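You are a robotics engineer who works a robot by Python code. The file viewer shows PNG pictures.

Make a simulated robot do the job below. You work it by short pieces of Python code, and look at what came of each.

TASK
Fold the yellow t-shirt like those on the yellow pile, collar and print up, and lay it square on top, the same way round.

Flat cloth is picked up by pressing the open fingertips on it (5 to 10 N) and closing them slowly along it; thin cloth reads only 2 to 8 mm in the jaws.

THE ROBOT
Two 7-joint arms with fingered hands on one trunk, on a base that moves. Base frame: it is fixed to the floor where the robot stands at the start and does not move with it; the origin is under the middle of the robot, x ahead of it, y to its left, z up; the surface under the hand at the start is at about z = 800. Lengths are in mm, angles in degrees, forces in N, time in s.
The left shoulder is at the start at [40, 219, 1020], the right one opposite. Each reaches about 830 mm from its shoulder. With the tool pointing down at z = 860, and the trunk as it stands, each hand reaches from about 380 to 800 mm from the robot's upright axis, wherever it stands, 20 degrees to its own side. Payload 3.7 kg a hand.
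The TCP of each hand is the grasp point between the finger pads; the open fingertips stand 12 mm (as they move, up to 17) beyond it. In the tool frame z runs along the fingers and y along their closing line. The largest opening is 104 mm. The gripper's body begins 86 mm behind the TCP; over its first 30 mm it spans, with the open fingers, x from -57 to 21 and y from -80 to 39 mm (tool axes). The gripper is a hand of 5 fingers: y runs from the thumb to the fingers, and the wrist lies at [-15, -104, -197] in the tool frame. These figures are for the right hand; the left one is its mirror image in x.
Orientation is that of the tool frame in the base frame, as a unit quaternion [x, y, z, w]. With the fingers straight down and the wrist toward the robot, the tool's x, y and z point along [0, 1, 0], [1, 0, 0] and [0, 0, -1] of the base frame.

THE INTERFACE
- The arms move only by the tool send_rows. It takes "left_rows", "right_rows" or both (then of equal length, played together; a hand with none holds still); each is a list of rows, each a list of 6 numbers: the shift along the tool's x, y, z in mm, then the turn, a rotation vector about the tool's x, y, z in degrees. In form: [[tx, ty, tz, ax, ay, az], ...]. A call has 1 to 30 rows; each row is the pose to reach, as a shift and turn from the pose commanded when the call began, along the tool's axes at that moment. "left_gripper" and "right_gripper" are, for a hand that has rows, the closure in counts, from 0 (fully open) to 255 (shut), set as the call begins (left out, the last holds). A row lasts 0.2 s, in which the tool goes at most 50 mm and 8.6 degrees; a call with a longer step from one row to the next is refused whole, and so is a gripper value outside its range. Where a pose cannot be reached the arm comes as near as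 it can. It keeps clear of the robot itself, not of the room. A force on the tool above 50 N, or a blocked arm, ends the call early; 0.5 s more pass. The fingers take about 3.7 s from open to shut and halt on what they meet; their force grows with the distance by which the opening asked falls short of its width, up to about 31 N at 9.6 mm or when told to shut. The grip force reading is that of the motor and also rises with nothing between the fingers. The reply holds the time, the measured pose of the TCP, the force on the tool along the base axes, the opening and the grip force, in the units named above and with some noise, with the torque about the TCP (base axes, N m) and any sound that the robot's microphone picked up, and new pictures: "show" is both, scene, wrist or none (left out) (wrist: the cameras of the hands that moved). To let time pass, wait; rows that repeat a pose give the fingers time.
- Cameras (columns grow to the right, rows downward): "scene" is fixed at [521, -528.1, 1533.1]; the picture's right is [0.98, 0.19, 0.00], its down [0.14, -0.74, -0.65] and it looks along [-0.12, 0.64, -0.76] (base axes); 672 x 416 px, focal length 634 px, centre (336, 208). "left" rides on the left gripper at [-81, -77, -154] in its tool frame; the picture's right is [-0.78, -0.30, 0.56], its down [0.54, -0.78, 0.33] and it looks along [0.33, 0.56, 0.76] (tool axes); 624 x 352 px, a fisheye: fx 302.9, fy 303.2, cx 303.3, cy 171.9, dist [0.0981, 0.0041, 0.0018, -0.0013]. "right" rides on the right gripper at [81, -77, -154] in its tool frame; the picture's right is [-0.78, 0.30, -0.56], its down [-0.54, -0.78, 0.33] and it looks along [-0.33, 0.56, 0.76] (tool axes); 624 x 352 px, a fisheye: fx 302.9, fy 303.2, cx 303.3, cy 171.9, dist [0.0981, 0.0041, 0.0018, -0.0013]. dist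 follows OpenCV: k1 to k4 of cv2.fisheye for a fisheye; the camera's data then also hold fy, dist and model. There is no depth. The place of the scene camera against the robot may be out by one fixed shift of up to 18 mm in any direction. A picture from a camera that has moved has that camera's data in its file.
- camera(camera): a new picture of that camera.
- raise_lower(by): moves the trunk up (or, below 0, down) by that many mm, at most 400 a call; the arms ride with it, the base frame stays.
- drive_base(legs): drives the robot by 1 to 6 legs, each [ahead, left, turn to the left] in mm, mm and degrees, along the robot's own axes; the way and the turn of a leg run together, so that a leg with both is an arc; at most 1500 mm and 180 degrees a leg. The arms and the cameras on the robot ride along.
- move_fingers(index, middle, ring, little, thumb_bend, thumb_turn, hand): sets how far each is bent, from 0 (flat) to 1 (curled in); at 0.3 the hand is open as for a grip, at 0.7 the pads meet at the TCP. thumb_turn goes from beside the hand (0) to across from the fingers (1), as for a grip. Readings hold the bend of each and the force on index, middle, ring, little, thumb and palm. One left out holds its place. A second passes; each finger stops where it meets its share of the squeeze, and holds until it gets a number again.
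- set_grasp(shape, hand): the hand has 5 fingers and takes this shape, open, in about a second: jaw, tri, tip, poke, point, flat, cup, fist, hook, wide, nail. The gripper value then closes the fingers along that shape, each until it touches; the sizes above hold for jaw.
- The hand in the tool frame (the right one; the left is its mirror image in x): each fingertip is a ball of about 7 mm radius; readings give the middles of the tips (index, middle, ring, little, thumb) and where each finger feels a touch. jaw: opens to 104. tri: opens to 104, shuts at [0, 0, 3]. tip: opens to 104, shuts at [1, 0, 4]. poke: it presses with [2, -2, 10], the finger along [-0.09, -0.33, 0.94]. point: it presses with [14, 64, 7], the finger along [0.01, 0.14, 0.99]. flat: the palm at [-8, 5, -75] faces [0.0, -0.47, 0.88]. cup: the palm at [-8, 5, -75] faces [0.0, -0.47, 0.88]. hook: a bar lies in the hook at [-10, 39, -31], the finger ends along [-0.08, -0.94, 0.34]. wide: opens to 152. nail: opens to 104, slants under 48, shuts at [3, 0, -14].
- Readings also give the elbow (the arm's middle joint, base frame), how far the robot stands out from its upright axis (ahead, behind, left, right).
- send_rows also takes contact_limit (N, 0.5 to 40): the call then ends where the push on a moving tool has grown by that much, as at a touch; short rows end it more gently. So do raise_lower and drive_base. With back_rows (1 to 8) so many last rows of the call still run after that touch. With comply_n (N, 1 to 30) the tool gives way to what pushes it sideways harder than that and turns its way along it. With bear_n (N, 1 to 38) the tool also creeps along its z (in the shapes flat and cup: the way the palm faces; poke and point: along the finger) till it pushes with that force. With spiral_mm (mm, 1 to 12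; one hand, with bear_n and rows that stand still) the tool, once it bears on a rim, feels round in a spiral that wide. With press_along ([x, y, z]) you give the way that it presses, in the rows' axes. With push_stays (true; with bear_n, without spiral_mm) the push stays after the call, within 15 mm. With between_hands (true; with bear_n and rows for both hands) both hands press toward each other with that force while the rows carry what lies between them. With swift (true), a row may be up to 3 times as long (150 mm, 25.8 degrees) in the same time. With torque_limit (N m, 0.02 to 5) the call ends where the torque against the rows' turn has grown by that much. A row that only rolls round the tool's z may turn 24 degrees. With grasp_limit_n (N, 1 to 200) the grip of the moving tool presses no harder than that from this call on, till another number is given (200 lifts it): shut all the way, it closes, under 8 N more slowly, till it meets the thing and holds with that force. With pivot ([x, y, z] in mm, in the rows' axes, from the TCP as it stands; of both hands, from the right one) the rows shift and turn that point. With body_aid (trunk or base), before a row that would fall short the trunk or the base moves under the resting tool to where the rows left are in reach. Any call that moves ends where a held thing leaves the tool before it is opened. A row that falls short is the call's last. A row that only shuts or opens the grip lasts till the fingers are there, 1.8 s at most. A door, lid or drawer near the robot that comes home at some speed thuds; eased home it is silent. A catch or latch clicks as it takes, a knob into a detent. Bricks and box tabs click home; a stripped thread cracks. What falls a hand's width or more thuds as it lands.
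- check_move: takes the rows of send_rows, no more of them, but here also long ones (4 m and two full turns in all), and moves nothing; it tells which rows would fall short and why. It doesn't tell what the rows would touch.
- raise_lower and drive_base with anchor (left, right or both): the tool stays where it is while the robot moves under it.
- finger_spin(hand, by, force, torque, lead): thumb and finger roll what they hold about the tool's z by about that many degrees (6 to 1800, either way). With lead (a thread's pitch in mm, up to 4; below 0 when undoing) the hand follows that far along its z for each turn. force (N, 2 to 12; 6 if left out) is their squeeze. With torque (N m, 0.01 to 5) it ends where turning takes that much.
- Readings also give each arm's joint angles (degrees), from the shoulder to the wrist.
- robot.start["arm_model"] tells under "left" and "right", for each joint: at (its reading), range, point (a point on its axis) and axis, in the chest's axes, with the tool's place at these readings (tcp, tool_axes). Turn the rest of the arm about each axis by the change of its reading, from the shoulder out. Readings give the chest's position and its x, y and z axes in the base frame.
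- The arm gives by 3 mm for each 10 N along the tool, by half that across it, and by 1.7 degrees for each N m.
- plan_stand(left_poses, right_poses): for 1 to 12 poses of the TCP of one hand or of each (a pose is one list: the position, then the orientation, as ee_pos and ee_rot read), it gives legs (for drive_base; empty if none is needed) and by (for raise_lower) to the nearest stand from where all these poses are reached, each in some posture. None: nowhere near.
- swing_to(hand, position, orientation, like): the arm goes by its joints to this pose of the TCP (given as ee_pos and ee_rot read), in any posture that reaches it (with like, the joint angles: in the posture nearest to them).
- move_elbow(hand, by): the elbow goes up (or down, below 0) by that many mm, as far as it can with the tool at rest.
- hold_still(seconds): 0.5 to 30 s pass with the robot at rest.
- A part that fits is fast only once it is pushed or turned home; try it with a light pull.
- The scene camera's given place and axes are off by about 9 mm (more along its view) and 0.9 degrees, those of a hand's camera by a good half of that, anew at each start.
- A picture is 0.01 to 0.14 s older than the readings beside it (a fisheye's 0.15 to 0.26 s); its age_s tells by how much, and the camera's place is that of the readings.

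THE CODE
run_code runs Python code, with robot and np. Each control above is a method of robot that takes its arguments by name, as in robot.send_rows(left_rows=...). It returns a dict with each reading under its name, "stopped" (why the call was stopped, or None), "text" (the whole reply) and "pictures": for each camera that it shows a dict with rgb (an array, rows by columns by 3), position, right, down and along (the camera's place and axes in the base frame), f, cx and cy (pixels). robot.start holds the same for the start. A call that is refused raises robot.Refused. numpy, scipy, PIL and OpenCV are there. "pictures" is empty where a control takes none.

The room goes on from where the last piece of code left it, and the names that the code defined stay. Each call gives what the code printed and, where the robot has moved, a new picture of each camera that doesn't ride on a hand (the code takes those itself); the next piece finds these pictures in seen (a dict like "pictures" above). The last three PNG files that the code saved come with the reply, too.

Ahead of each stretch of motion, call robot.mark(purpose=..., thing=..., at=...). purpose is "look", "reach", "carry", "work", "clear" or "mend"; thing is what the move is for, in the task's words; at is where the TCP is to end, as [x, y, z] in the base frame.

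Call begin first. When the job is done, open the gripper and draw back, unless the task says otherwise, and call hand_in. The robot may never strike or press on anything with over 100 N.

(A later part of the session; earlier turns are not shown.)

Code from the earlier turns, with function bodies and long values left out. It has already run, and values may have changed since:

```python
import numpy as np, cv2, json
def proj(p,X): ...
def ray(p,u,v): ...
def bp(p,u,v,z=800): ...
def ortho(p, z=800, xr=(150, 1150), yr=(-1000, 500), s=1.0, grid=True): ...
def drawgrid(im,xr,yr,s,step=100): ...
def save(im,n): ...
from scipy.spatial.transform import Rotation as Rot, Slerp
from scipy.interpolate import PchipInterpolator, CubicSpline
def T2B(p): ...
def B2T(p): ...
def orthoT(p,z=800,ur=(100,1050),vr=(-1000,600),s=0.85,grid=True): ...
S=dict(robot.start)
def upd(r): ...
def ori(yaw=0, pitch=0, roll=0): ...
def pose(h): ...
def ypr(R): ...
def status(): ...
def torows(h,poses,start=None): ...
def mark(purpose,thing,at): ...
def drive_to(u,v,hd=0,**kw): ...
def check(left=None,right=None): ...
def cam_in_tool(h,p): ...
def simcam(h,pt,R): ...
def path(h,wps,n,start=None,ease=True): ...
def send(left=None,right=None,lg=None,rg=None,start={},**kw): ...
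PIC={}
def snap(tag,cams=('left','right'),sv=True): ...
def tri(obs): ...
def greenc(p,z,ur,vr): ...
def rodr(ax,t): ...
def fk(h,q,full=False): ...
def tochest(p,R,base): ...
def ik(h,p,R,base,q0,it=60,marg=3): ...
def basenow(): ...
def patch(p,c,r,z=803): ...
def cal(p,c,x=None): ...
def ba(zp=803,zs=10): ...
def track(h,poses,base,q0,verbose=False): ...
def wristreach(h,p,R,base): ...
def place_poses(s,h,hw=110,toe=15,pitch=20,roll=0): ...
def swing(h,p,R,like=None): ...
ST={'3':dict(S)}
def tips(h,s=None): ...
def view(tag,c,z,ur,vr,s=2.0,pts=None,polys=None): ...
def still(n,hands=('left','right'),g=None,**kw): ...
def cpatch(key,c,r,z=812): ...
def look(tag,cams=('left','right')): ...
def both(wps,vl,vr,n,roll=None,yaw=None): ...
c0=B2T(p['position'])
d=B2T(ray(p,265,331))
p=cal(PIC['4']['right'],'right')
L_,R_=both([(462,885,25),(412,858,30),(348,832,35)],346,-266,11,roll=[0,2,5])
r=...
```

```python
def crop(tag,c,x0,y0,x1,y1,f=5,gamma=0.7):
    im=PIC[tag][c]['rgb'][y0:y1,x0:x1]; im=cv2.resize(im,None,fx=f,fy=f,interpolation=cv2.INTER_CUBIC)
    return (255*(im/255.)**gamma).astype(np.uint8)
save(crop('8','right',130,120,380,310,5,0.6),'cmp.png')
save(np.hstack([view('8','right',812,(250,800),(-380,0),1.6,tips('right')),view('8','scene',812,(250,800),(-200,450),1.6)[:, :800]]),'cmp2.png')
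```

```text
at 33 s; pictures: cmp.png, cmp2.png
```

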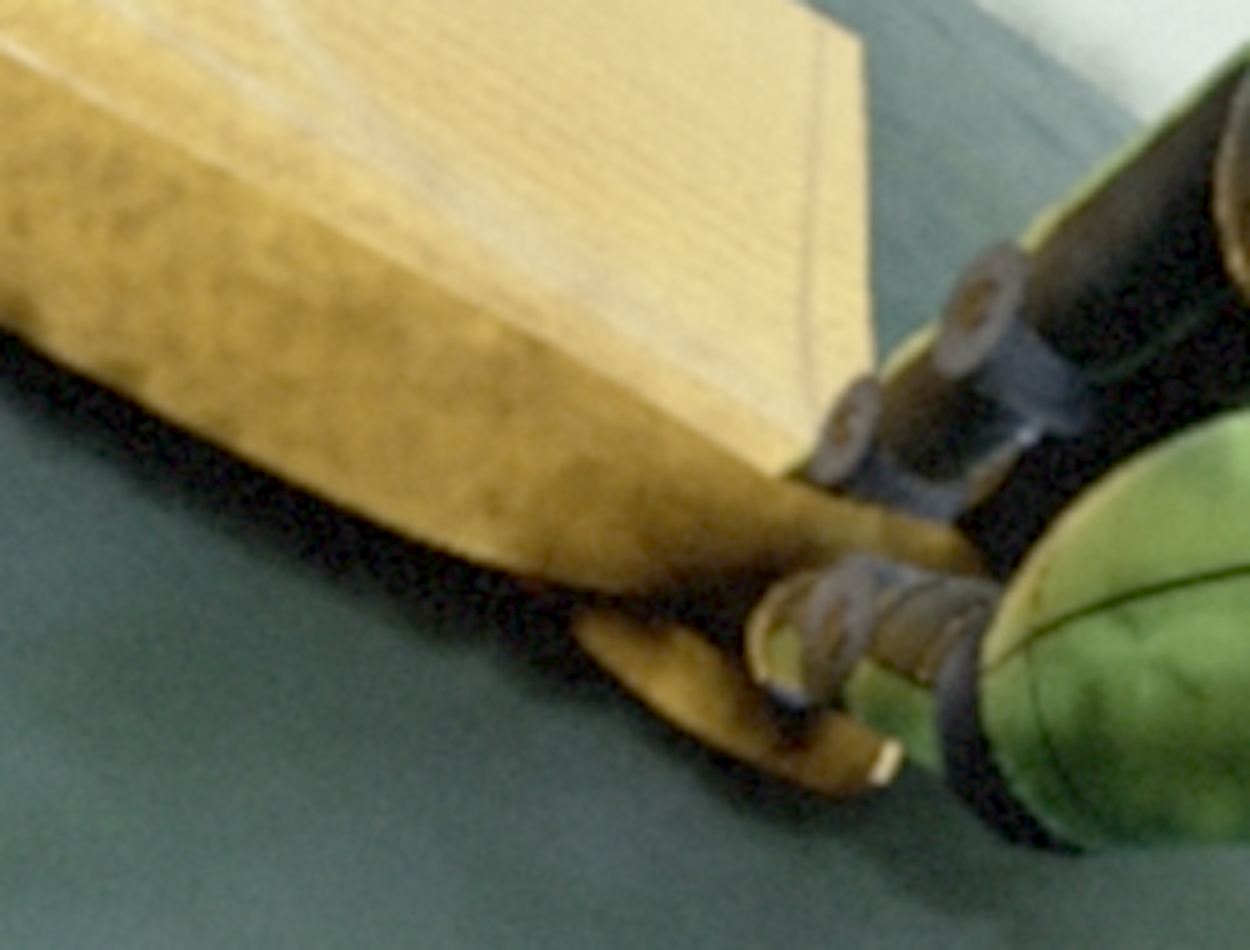

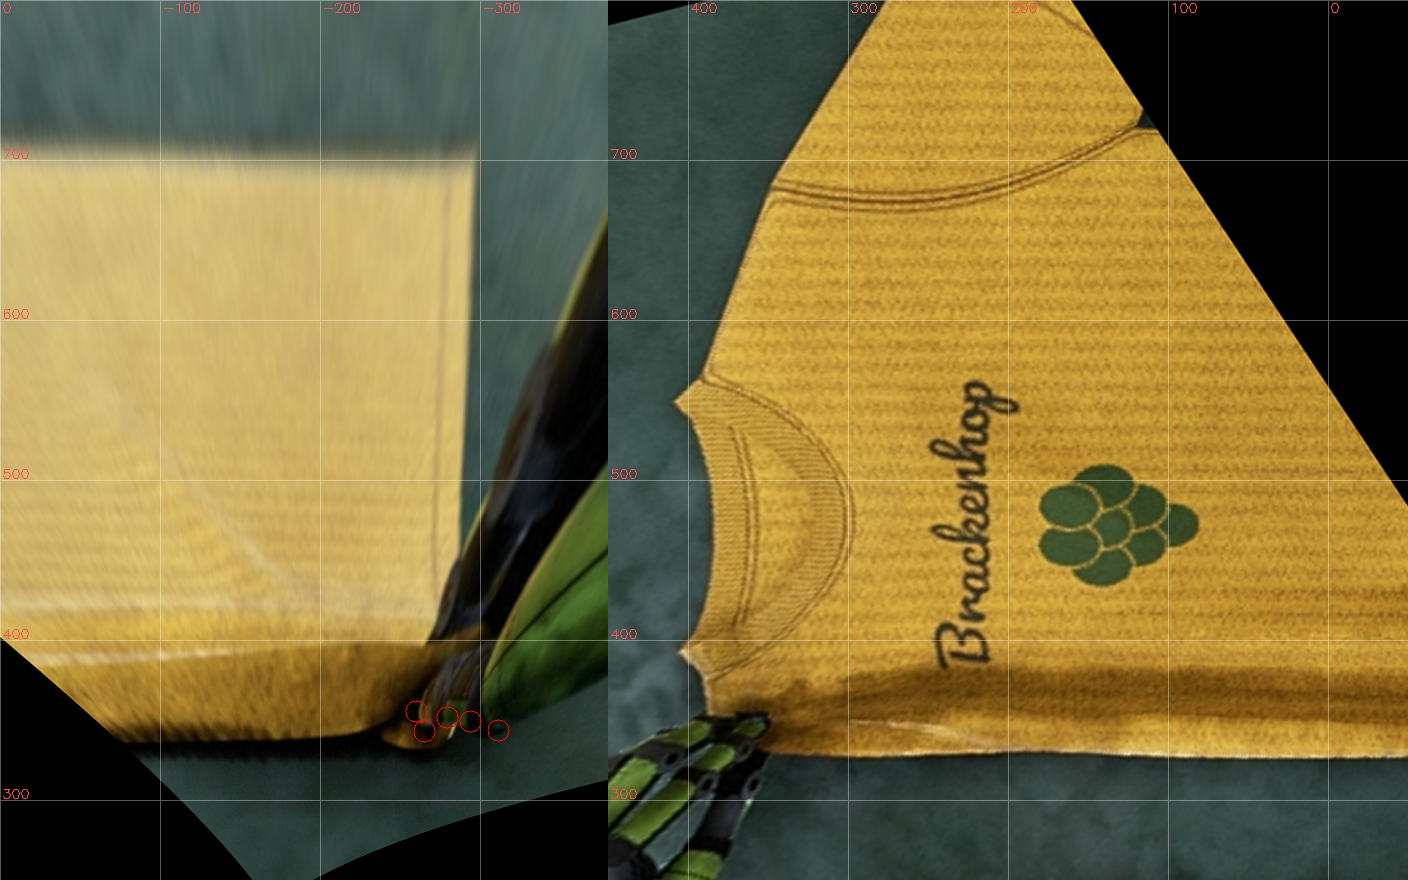

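```python
mark('clear','yellow t-shirt',[345,385,880])
def rowsto(h,keys,n):
    """keys: list of (row index, p, R); piecewise smooth in row index"""
    p0,Ra=pose(h); ks=[0]+[k[0] for k in keys]
    pp=PchipInterpolator(ks,np.array([p0]+[np.asarray(k[1],float) for k in keys]))(np.arange(1,n+1))
    RR=Slerp(ks,Rot.concatenate([Ra]+[k[2] for k in keys]))(np.arange(1,n+1))
    return [(pp[i],RR[i]) for i in range(n)]
L_=rowsto('left',[(3,[348,346,834],ori(0,35,-5)),(6,[347,350,843],ori(0,35,-5)),(10,[342,385,885],ori(0,30,-8))],10)
R_=rowsto('right',[(3,[347,-266,834],ori(0,35,5)),(6,[347,-270,843],ori(0,35,5)),(10,[342,-305,885],ori(0,30,8))],10)
r=check(L_,R_)
if r['text'].startswith('every'):
    r=send(L_,R_,lg=125,rg=125); status(); look('9')
```

```text
every row is in reach
left fingertips at the last pose, as now bent (base frame): [[470.0, 209.0, 884.0], [476.0, 224.0, 882.0], [479.0, 244.0, 881.0], [482.0, 260.0, 891.0], [458.0, 221.0, 877.0]]
right fingertips at the last pose, as now bent (base frame): [[204.0, -412.0, 885.0], [193.0, -428.0, 882.0], [186.0, -440.0, 881.0], [176.0, -455.0, 891.0], [190.0, -412.0, 878.0]]
["left joints allow a turn about the tool's z of: [40.0, -10.0]", "right joints allow a turn about the tool's z of: [20.0, -20.0]"]
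left [341.6 384.7 885.1] [-0.  29.8 -7.9] F [0.  0.2 0.1] w 52.5 gf 0.0 ff [0.1, 0.1, 0.0, 0.0, 0.1, 0.0] q [ 40. 105. -92. 140. -50. -39. 134.] elb [1.00e+00 5.78e+02 1.20e+03]
right [ 342.2 -304.7  885.6] [ 0.1 30.2  7.9] F [ 0.2 -0.4  0.1] w 52.8 gf 0.1 ff [0.1, 0.0, 0.0, 0.0, 0.0, 0.1] q [  52.  108. -102.  138.  -54.  -34.  136.] elb [ -20. -480. 1195.]
base [ 3.  46.2] 0.2 chest z 1149.5 t 36.1 stopped None
at 36 s; pictures: scene, left_9.png, right_9.png, scene_9.png
```

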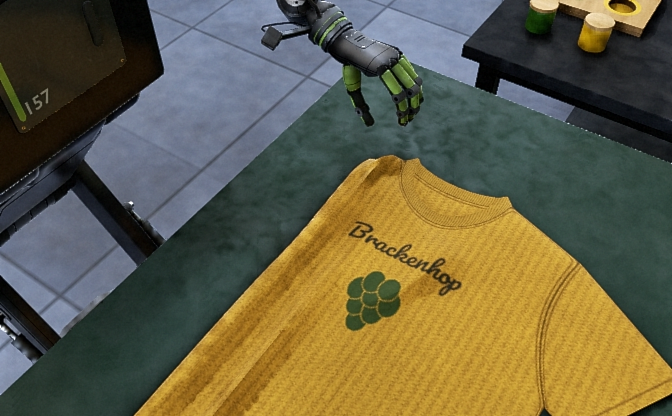

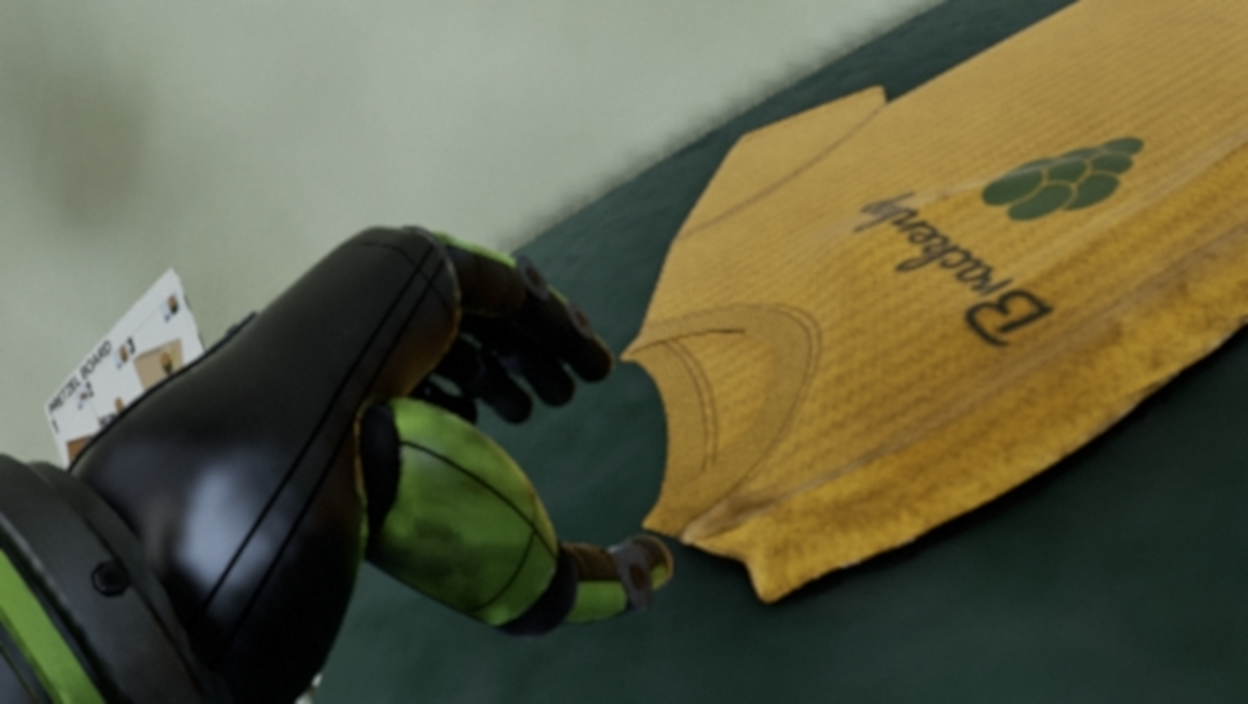

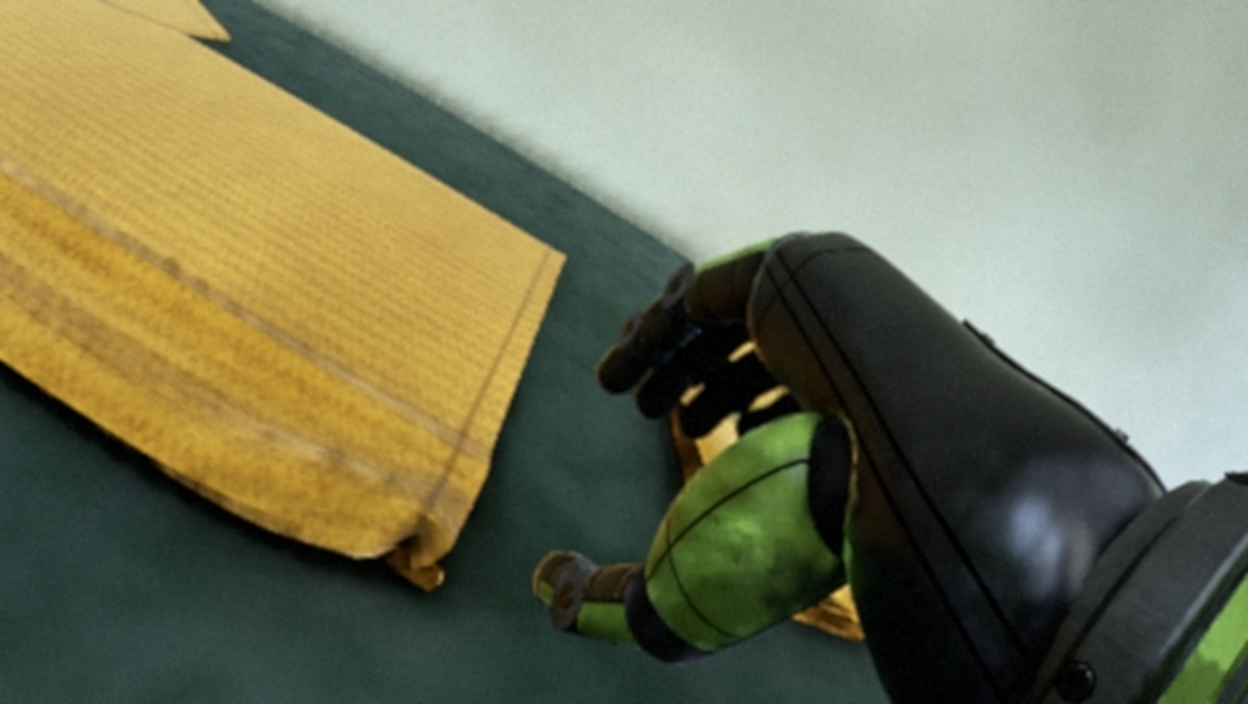

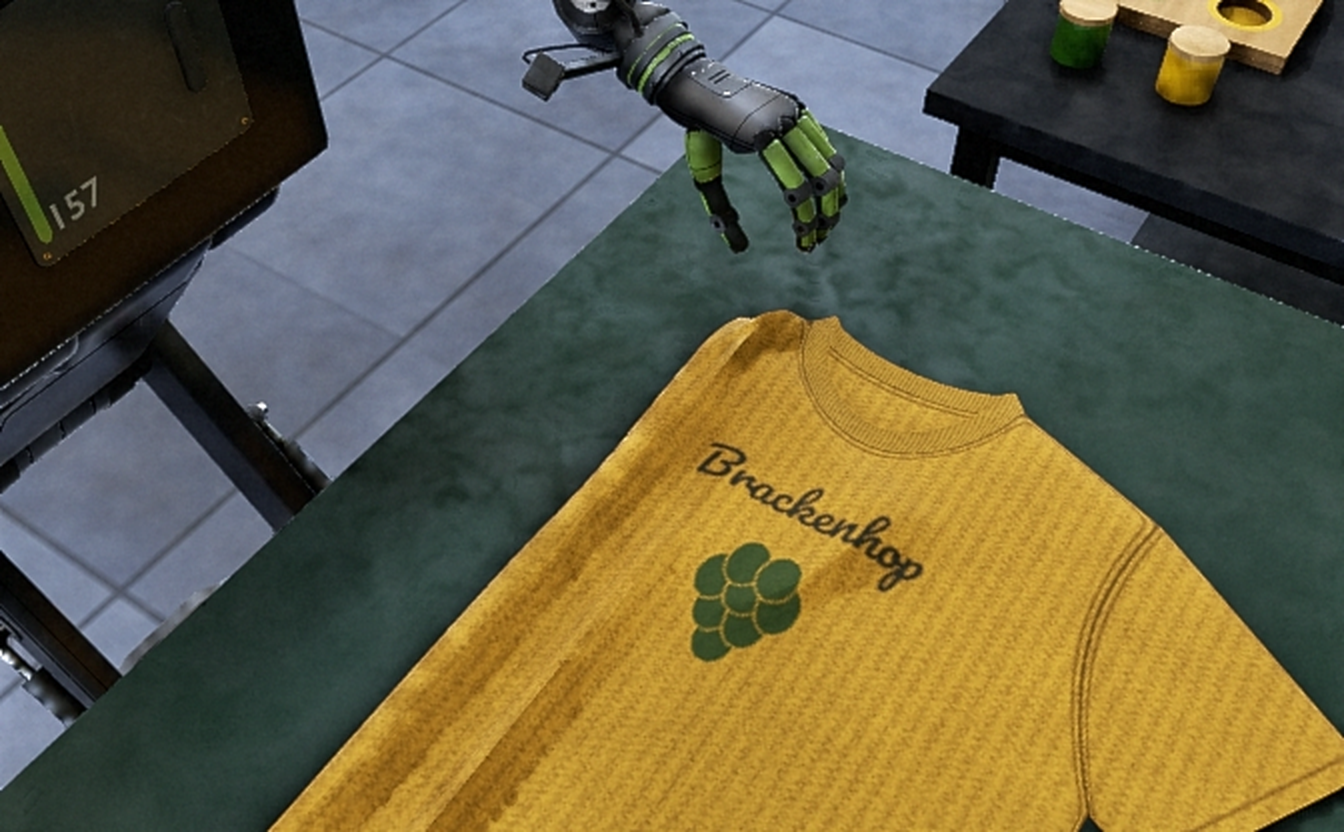

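```python
save(view('9','scene',810,(280,880),(-220,460),1.8),'cmp.png')
save(np.hstack([view('9','left',810,(280,880),(60,460),1.6),view('9','right',810,(280,880),(-360,60),1.6)]),'cmp2.png')
save(crop('9','right',60,180,300,320,5,0.7),'cmp3.png')
```

```text
at 36 s; pictures: cmp.png, cmp2.png, cmp3.png
```

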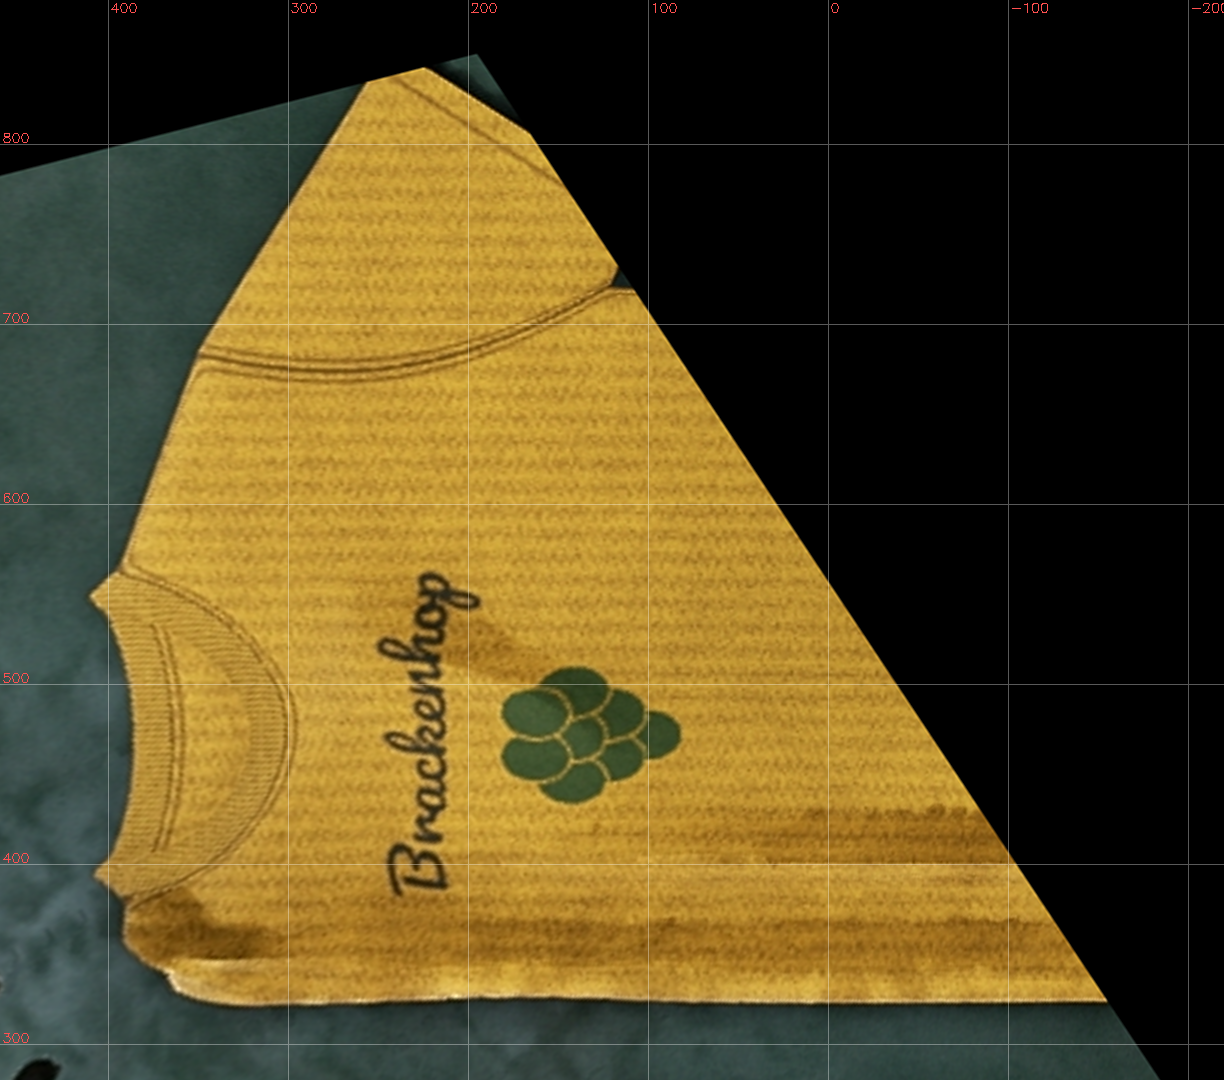

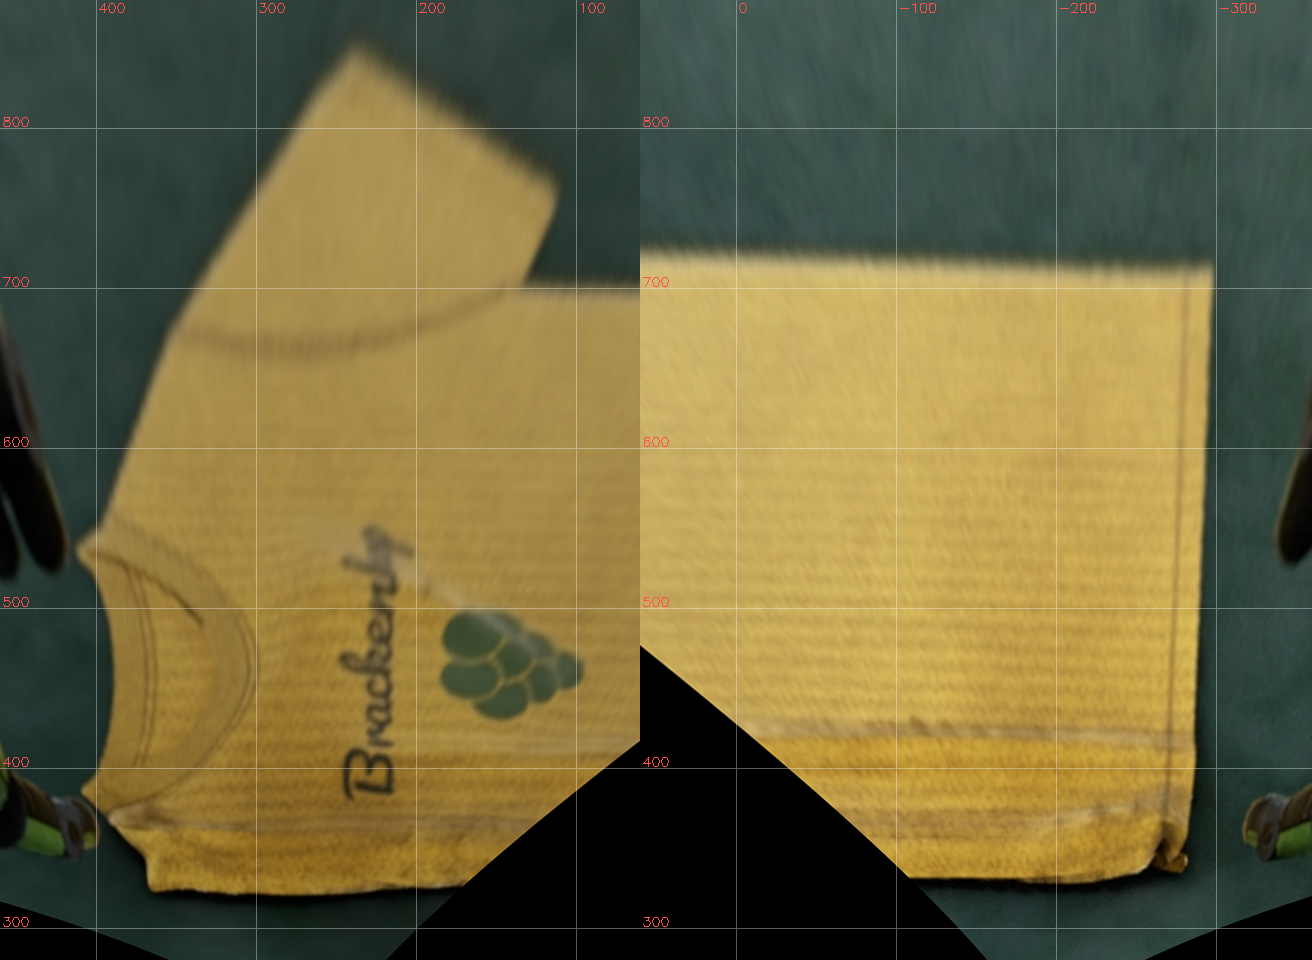

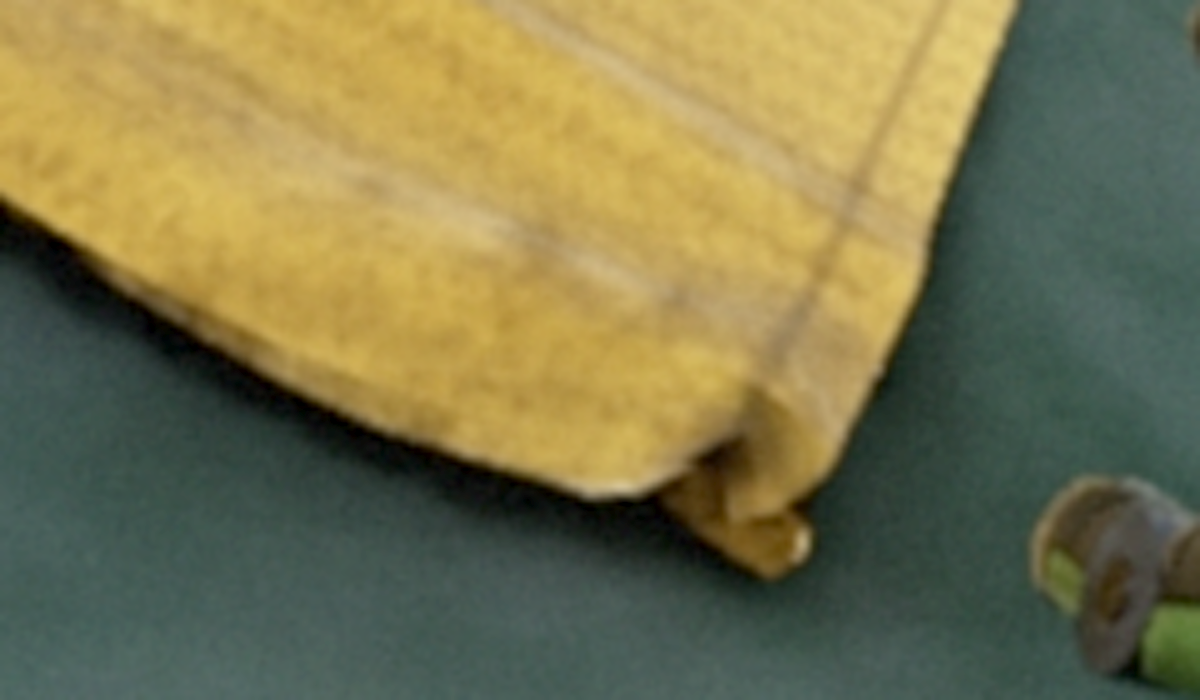

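```python
mark('reach','yellow t-shirt',[607,345,817])
L_=path('left',[([470,368,892],ori(0,16,-4)),([585,349,866],ori(0,3)),([607,345,838],ori(0,1.2))],12)
R_=path('right',[([470,-289,892],ori(0,16,4)),([585,-270,866],ori(0,2)),([606,-266,837],ori(0,0.2))],12)
r=check(L_,R_)
if r['text'].startswith('every'):
    r=send(L_,R_); status(); look('10')
    save(np.hstack([view('10','left',807,(450,850),(150,450),2,tips('left')),view('10','right',807,(450,850),(-380,-80),2,tips('right'))]),'cmp.png')
```

```text
every row is in reach
left fingertips at the last pose, as now bent (base frame): [[723.0, 59.0, 835.0], [730.0, 75.0, 835.0], [737.0, 89.0, 839.0], [744.0, 102.0, 851.0], [662.0, 92.0, 834.0]]
right fingertips at the last pose, as now bent (base frame): [[485.0, -491.0, 833.0], [479.0, -507.0, 832.0], [472.0, -522.0, 836.0], [468.0, -536.0, 848.0], [420.0, -470.0, 833.0]]
["left joints allow a turn about the tool's z of: [80.0, -120.0]", "right joints allow a turn about the tool's z of: [120.0, -80.0]"]
left [608.1 345.1 837.8] [-0.1  1.3 -0.2] F [-0.1  0.2 -0.1] w 52.5 gf 0.0 ff [0.0, 0.0, 0.0, 0.0, 0.0, 0.1] q [ 60.  50. -66.  85.  49. -57.  38.] elb [ 237.  496. 1048.]
right [ 606.1 -267.   835.4] [-0.1 -0.1 -0.1] F [ 0.1 -0.1  0.1] w 52.8 gf 0.1 ff [0.0, 0.0, 0.1, 0.1, 0.0, 0.0] q [ 62.  51. -69.  83.  52. -55.  37.] elb [ 235. -408. 1058.]
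base [ 3.  46.2] 0.2 chest z 1149.5 t 39.7 stopped None
at 40 s; pictures: scene, right_10.png, scene_10.png, cmp.png
```

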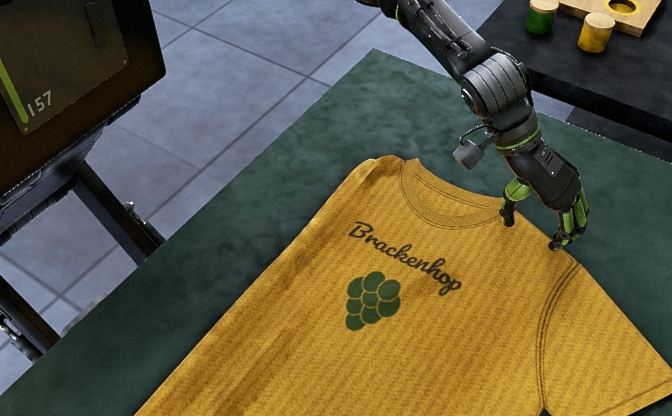

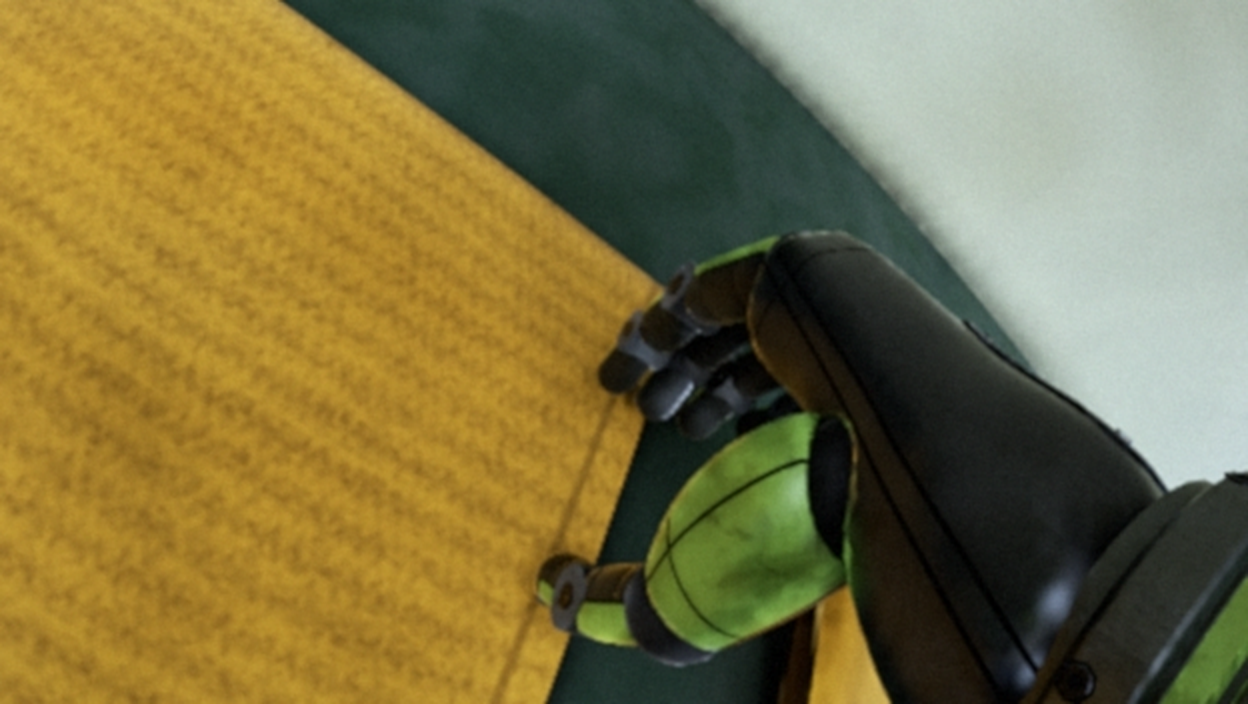

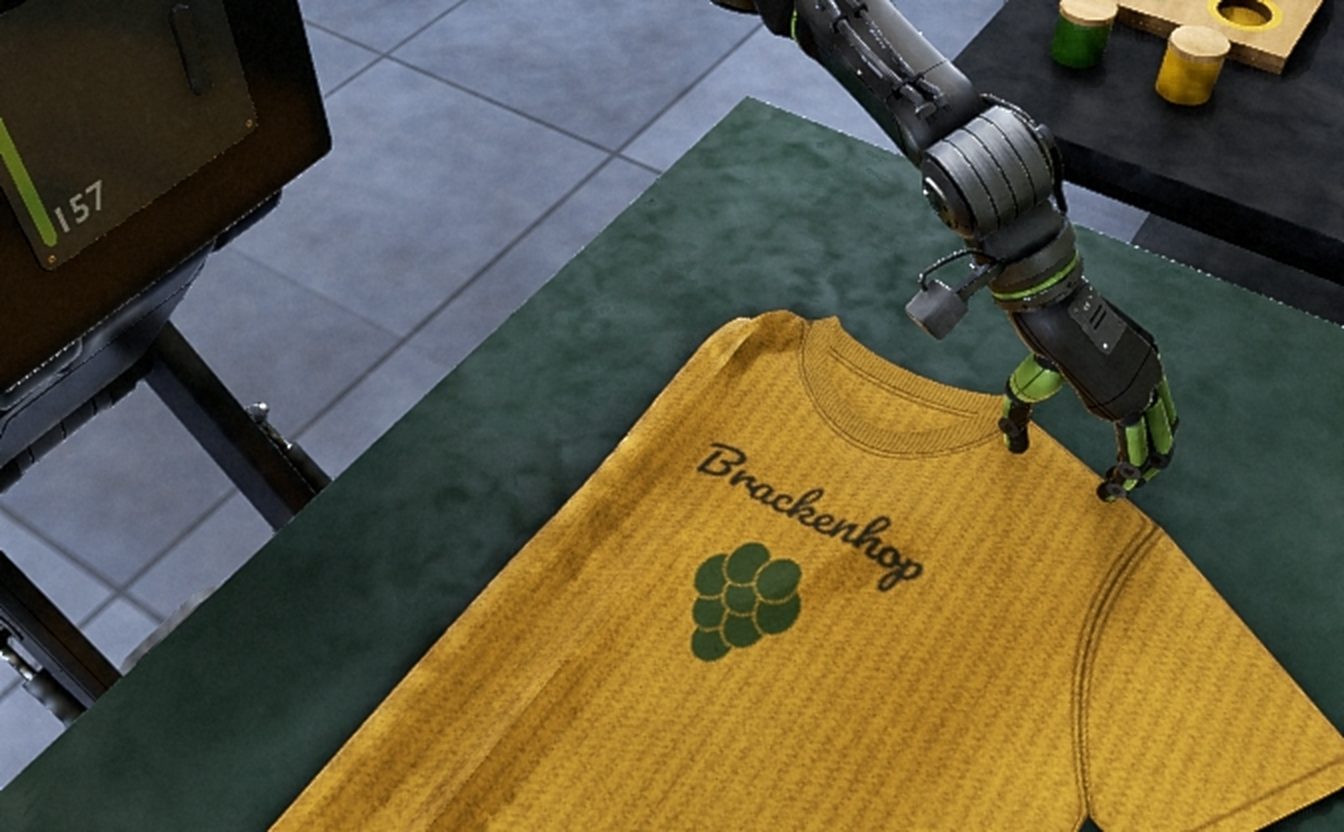

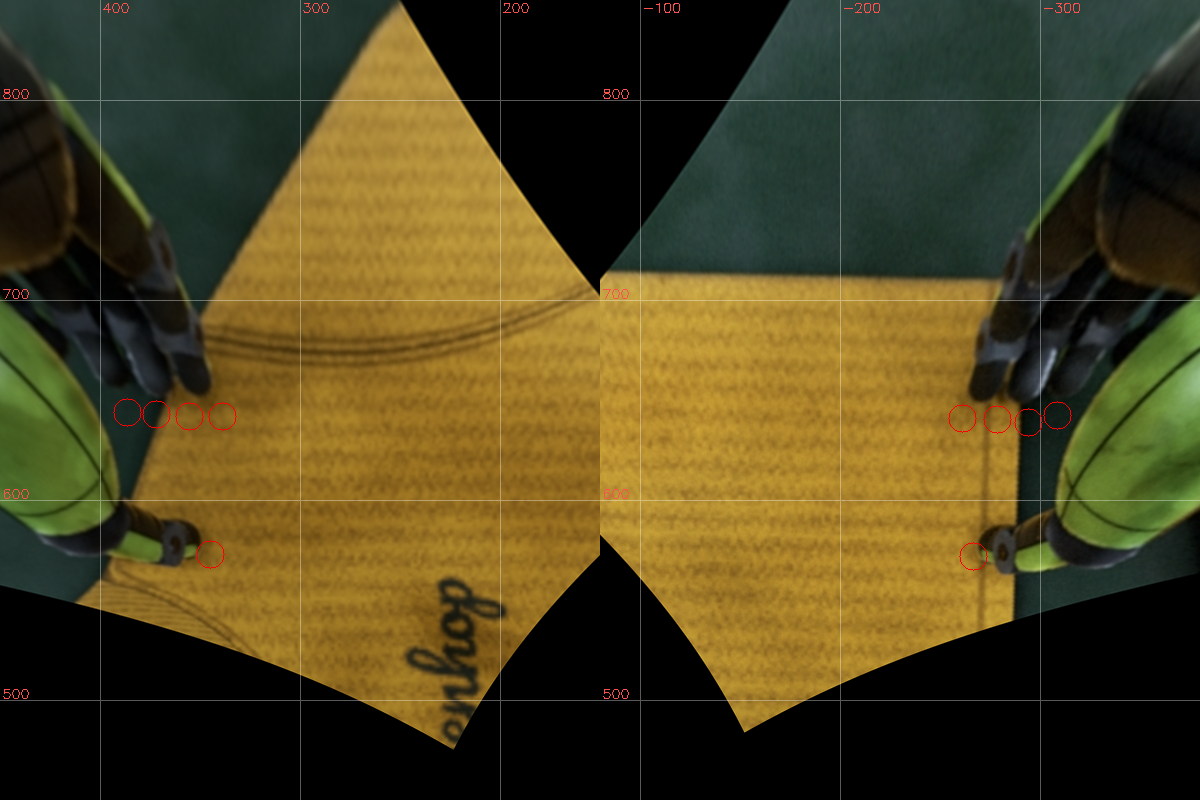

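```python
L_=path('left',[([607,345,824],ori(0,1.2)),([607,345,808],ori(0,1.2))],6,ease=False)
R_=path('right',[([600,-264,822],ori(0,0.2)),([600,-264,806],ori(0,0.2))],6,ease=False)
r=send(L_,R_,contact_limit=3); status()
r=still(4,bear_n=7); status()
def cop(h):
    F=B2T(S[h+'_ft_force']); Tq=B2T(S[h+'_ft_torque']); return np.round([-Tq[1]/F[2]*1000,Tq[0]/F[2]*1000])
print(cop('left'),cop('right'))
```

```text
["left joints allow a turn about the tool's z of: [80.0, -110.0]", "right joints allow a turn about the tool's z of: [120.0, -80.0]", "stopped in row 6 (left hand): the force on the tool changed by as much as was asked; the commanded pose now lies on the row's line, as far along as the tool got"]
left [606.7 345.  818. ] [-0.1  1.2 -0.1] F [0.4 0.2 1.3] w 52.5 gf 0.1 ff [0.1, 0.1, 0.0, 0.0, 0.0, 0.0] q [ 58.  49. -66.  84.  47. -54.  39.] elb [ 236.  494. 1039.]
right [ 600.1 -263.2  816.8] [-0.1 -0.   0. ] F [-0.1 -0.   1.5] w 53.5 gf 0.0 ff [0.0, 0.1, 0.1, 0.0, 0.0, 0.1] q [ 60.  51. -70.  84.  50. -53.  38.] elb [ 232. -407. 1050.]
base [ 3.  46.2] 0.2 chest z 1149.4 t 41.4 stopped stopped in row 6 (left hand): the force on the tool changed by as much as was asked; the commanded pose now lies on the row's line, as far along as the tool got
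left [606.8 345.2 818.1] [-0.1  1.2 -0.2] F [-0.1 -0.   7.1] w 53.5 gf 0.0 ff [0.0, 0.0, 0.0, 0.0, 0.0, 0.1] q [ 58.  49. -66.  83.  47. -54.  38.] elb [ 237.  493. 1039.]
right [ 600.  -263.3  816.3] [-0.1  0.4  0. ] F [-0.2 -0.2  8. ] w 52.8 gf 0.1 ff [0.0, 0.0, 0.0, 0.1, 0.0, 0.0] q [ 60.  51. -69.  83.  50. -53.  38.] elb [ 232. -406. 1049.]
base [ 3.  46.2] 0.2 chest z 1149.5 t 42.6 stopped None
[-32.  -1.] [-11.   1.]
at 43 s; pictures: scene
```

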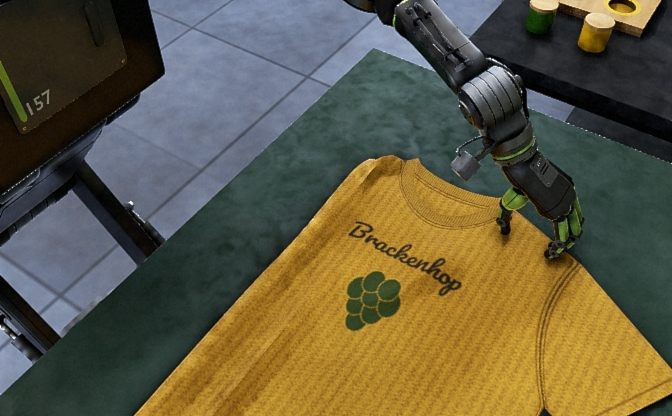

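```python
r=upd(robot.send_rows(left_rows=[[0,0,0,0.9,0,0]]*12,right_rows=[[0,0,0,0.2,0,0]]*12,left_gripper=255,right_gripper=255,bear_n=7))
status(); print(S['left_fingertips'],S['right_fingertips']); look('11')
```

```text
left [607.4 344.7 818.3] [-0.1  0.6 -0.1] F [0.1 0.9 6.5] w 0.0 gf 30.8 ff [0.1, 0.0, 0.0, 0.1, 0.0, 0.0] q [ 58.  48. -66.  82.  48. -55.  38.] elb [ 238.  492. 1039.]
right [ 600.4 -263.4  816.5] [-0.1  0.3 -0. ] F [-0.   0.1  5.3] w 0.0 gf 31.7 ff [0.1, 0.0, 0.1, 0.0, 0.0, 0.0] q [ 60.  51. -69.  83.  50. -53.  38.] elb [ 232. -406. 1049.]
base [ 3.  46.2] 0.2 chest z 1149.4 t 45.6 stopped None
[[-7.6, 3.6, 3.6], [9.6, 4.4, 4.4], [27.3, -0.2, 0.2], [43.4, 1.9, -11.7], [-0.4, -10.2, 2.8]] [[5.8, 1.4, 3.9], [-6.3, 3.3, 4.2], [-27.0, -0.3, -0.1], [-41.9, 2.2, -12.4], [0.6, -12.5, 3.3]]
at 46 s; pictures: scene, left_11.png, right_11.png, scene_11.png
```

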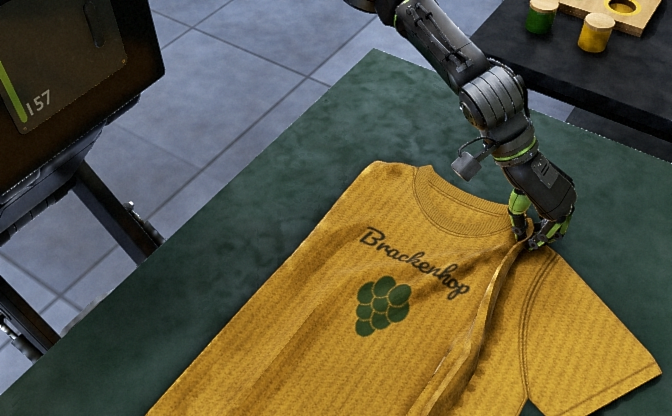

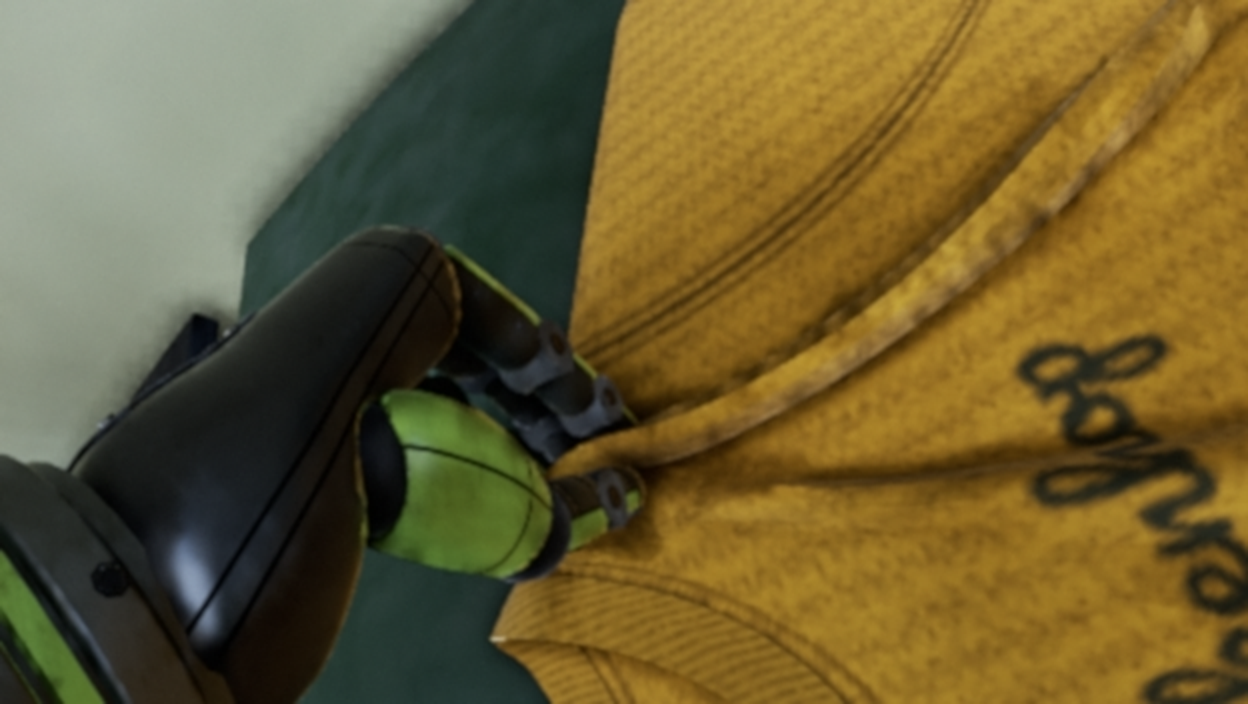

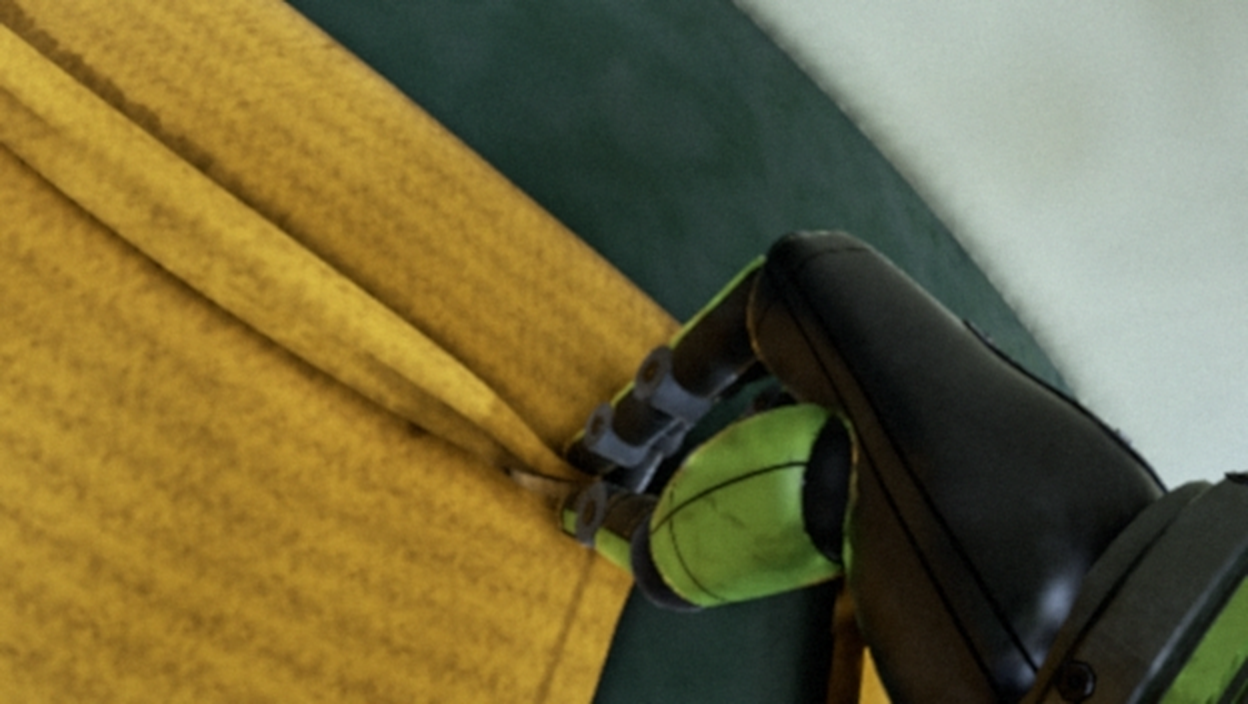

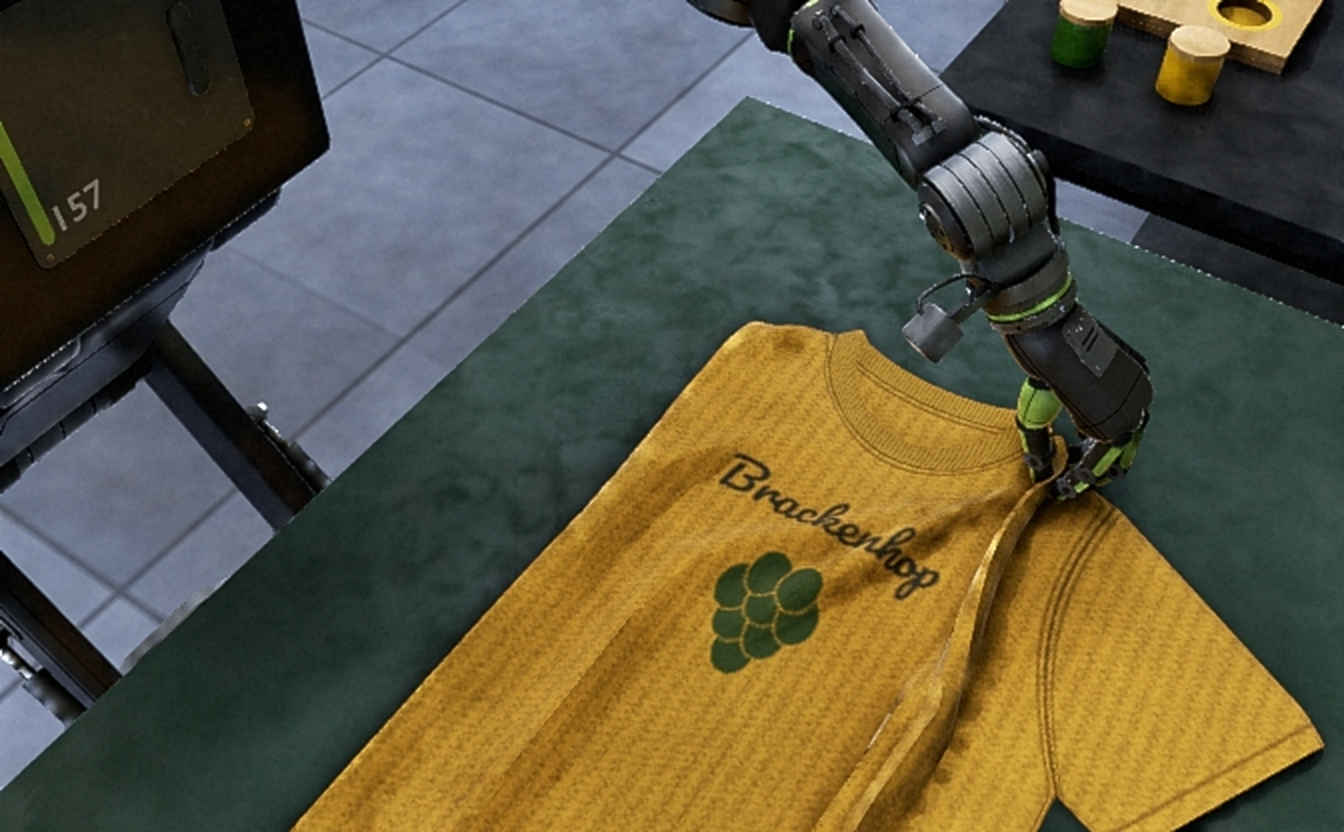

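```python
save(np.hstack([view('10','scene',812,(280,850),(-200,450),1.05),view('11','scene',812,(280,850),(-200,450),1.05)]),'cmp.png')
save(crop('11','right',200,170,400,320,6,0.7),'cmp2.png')
```

```text
at 46 s; pictures: cmp.png, cmp2.png
```

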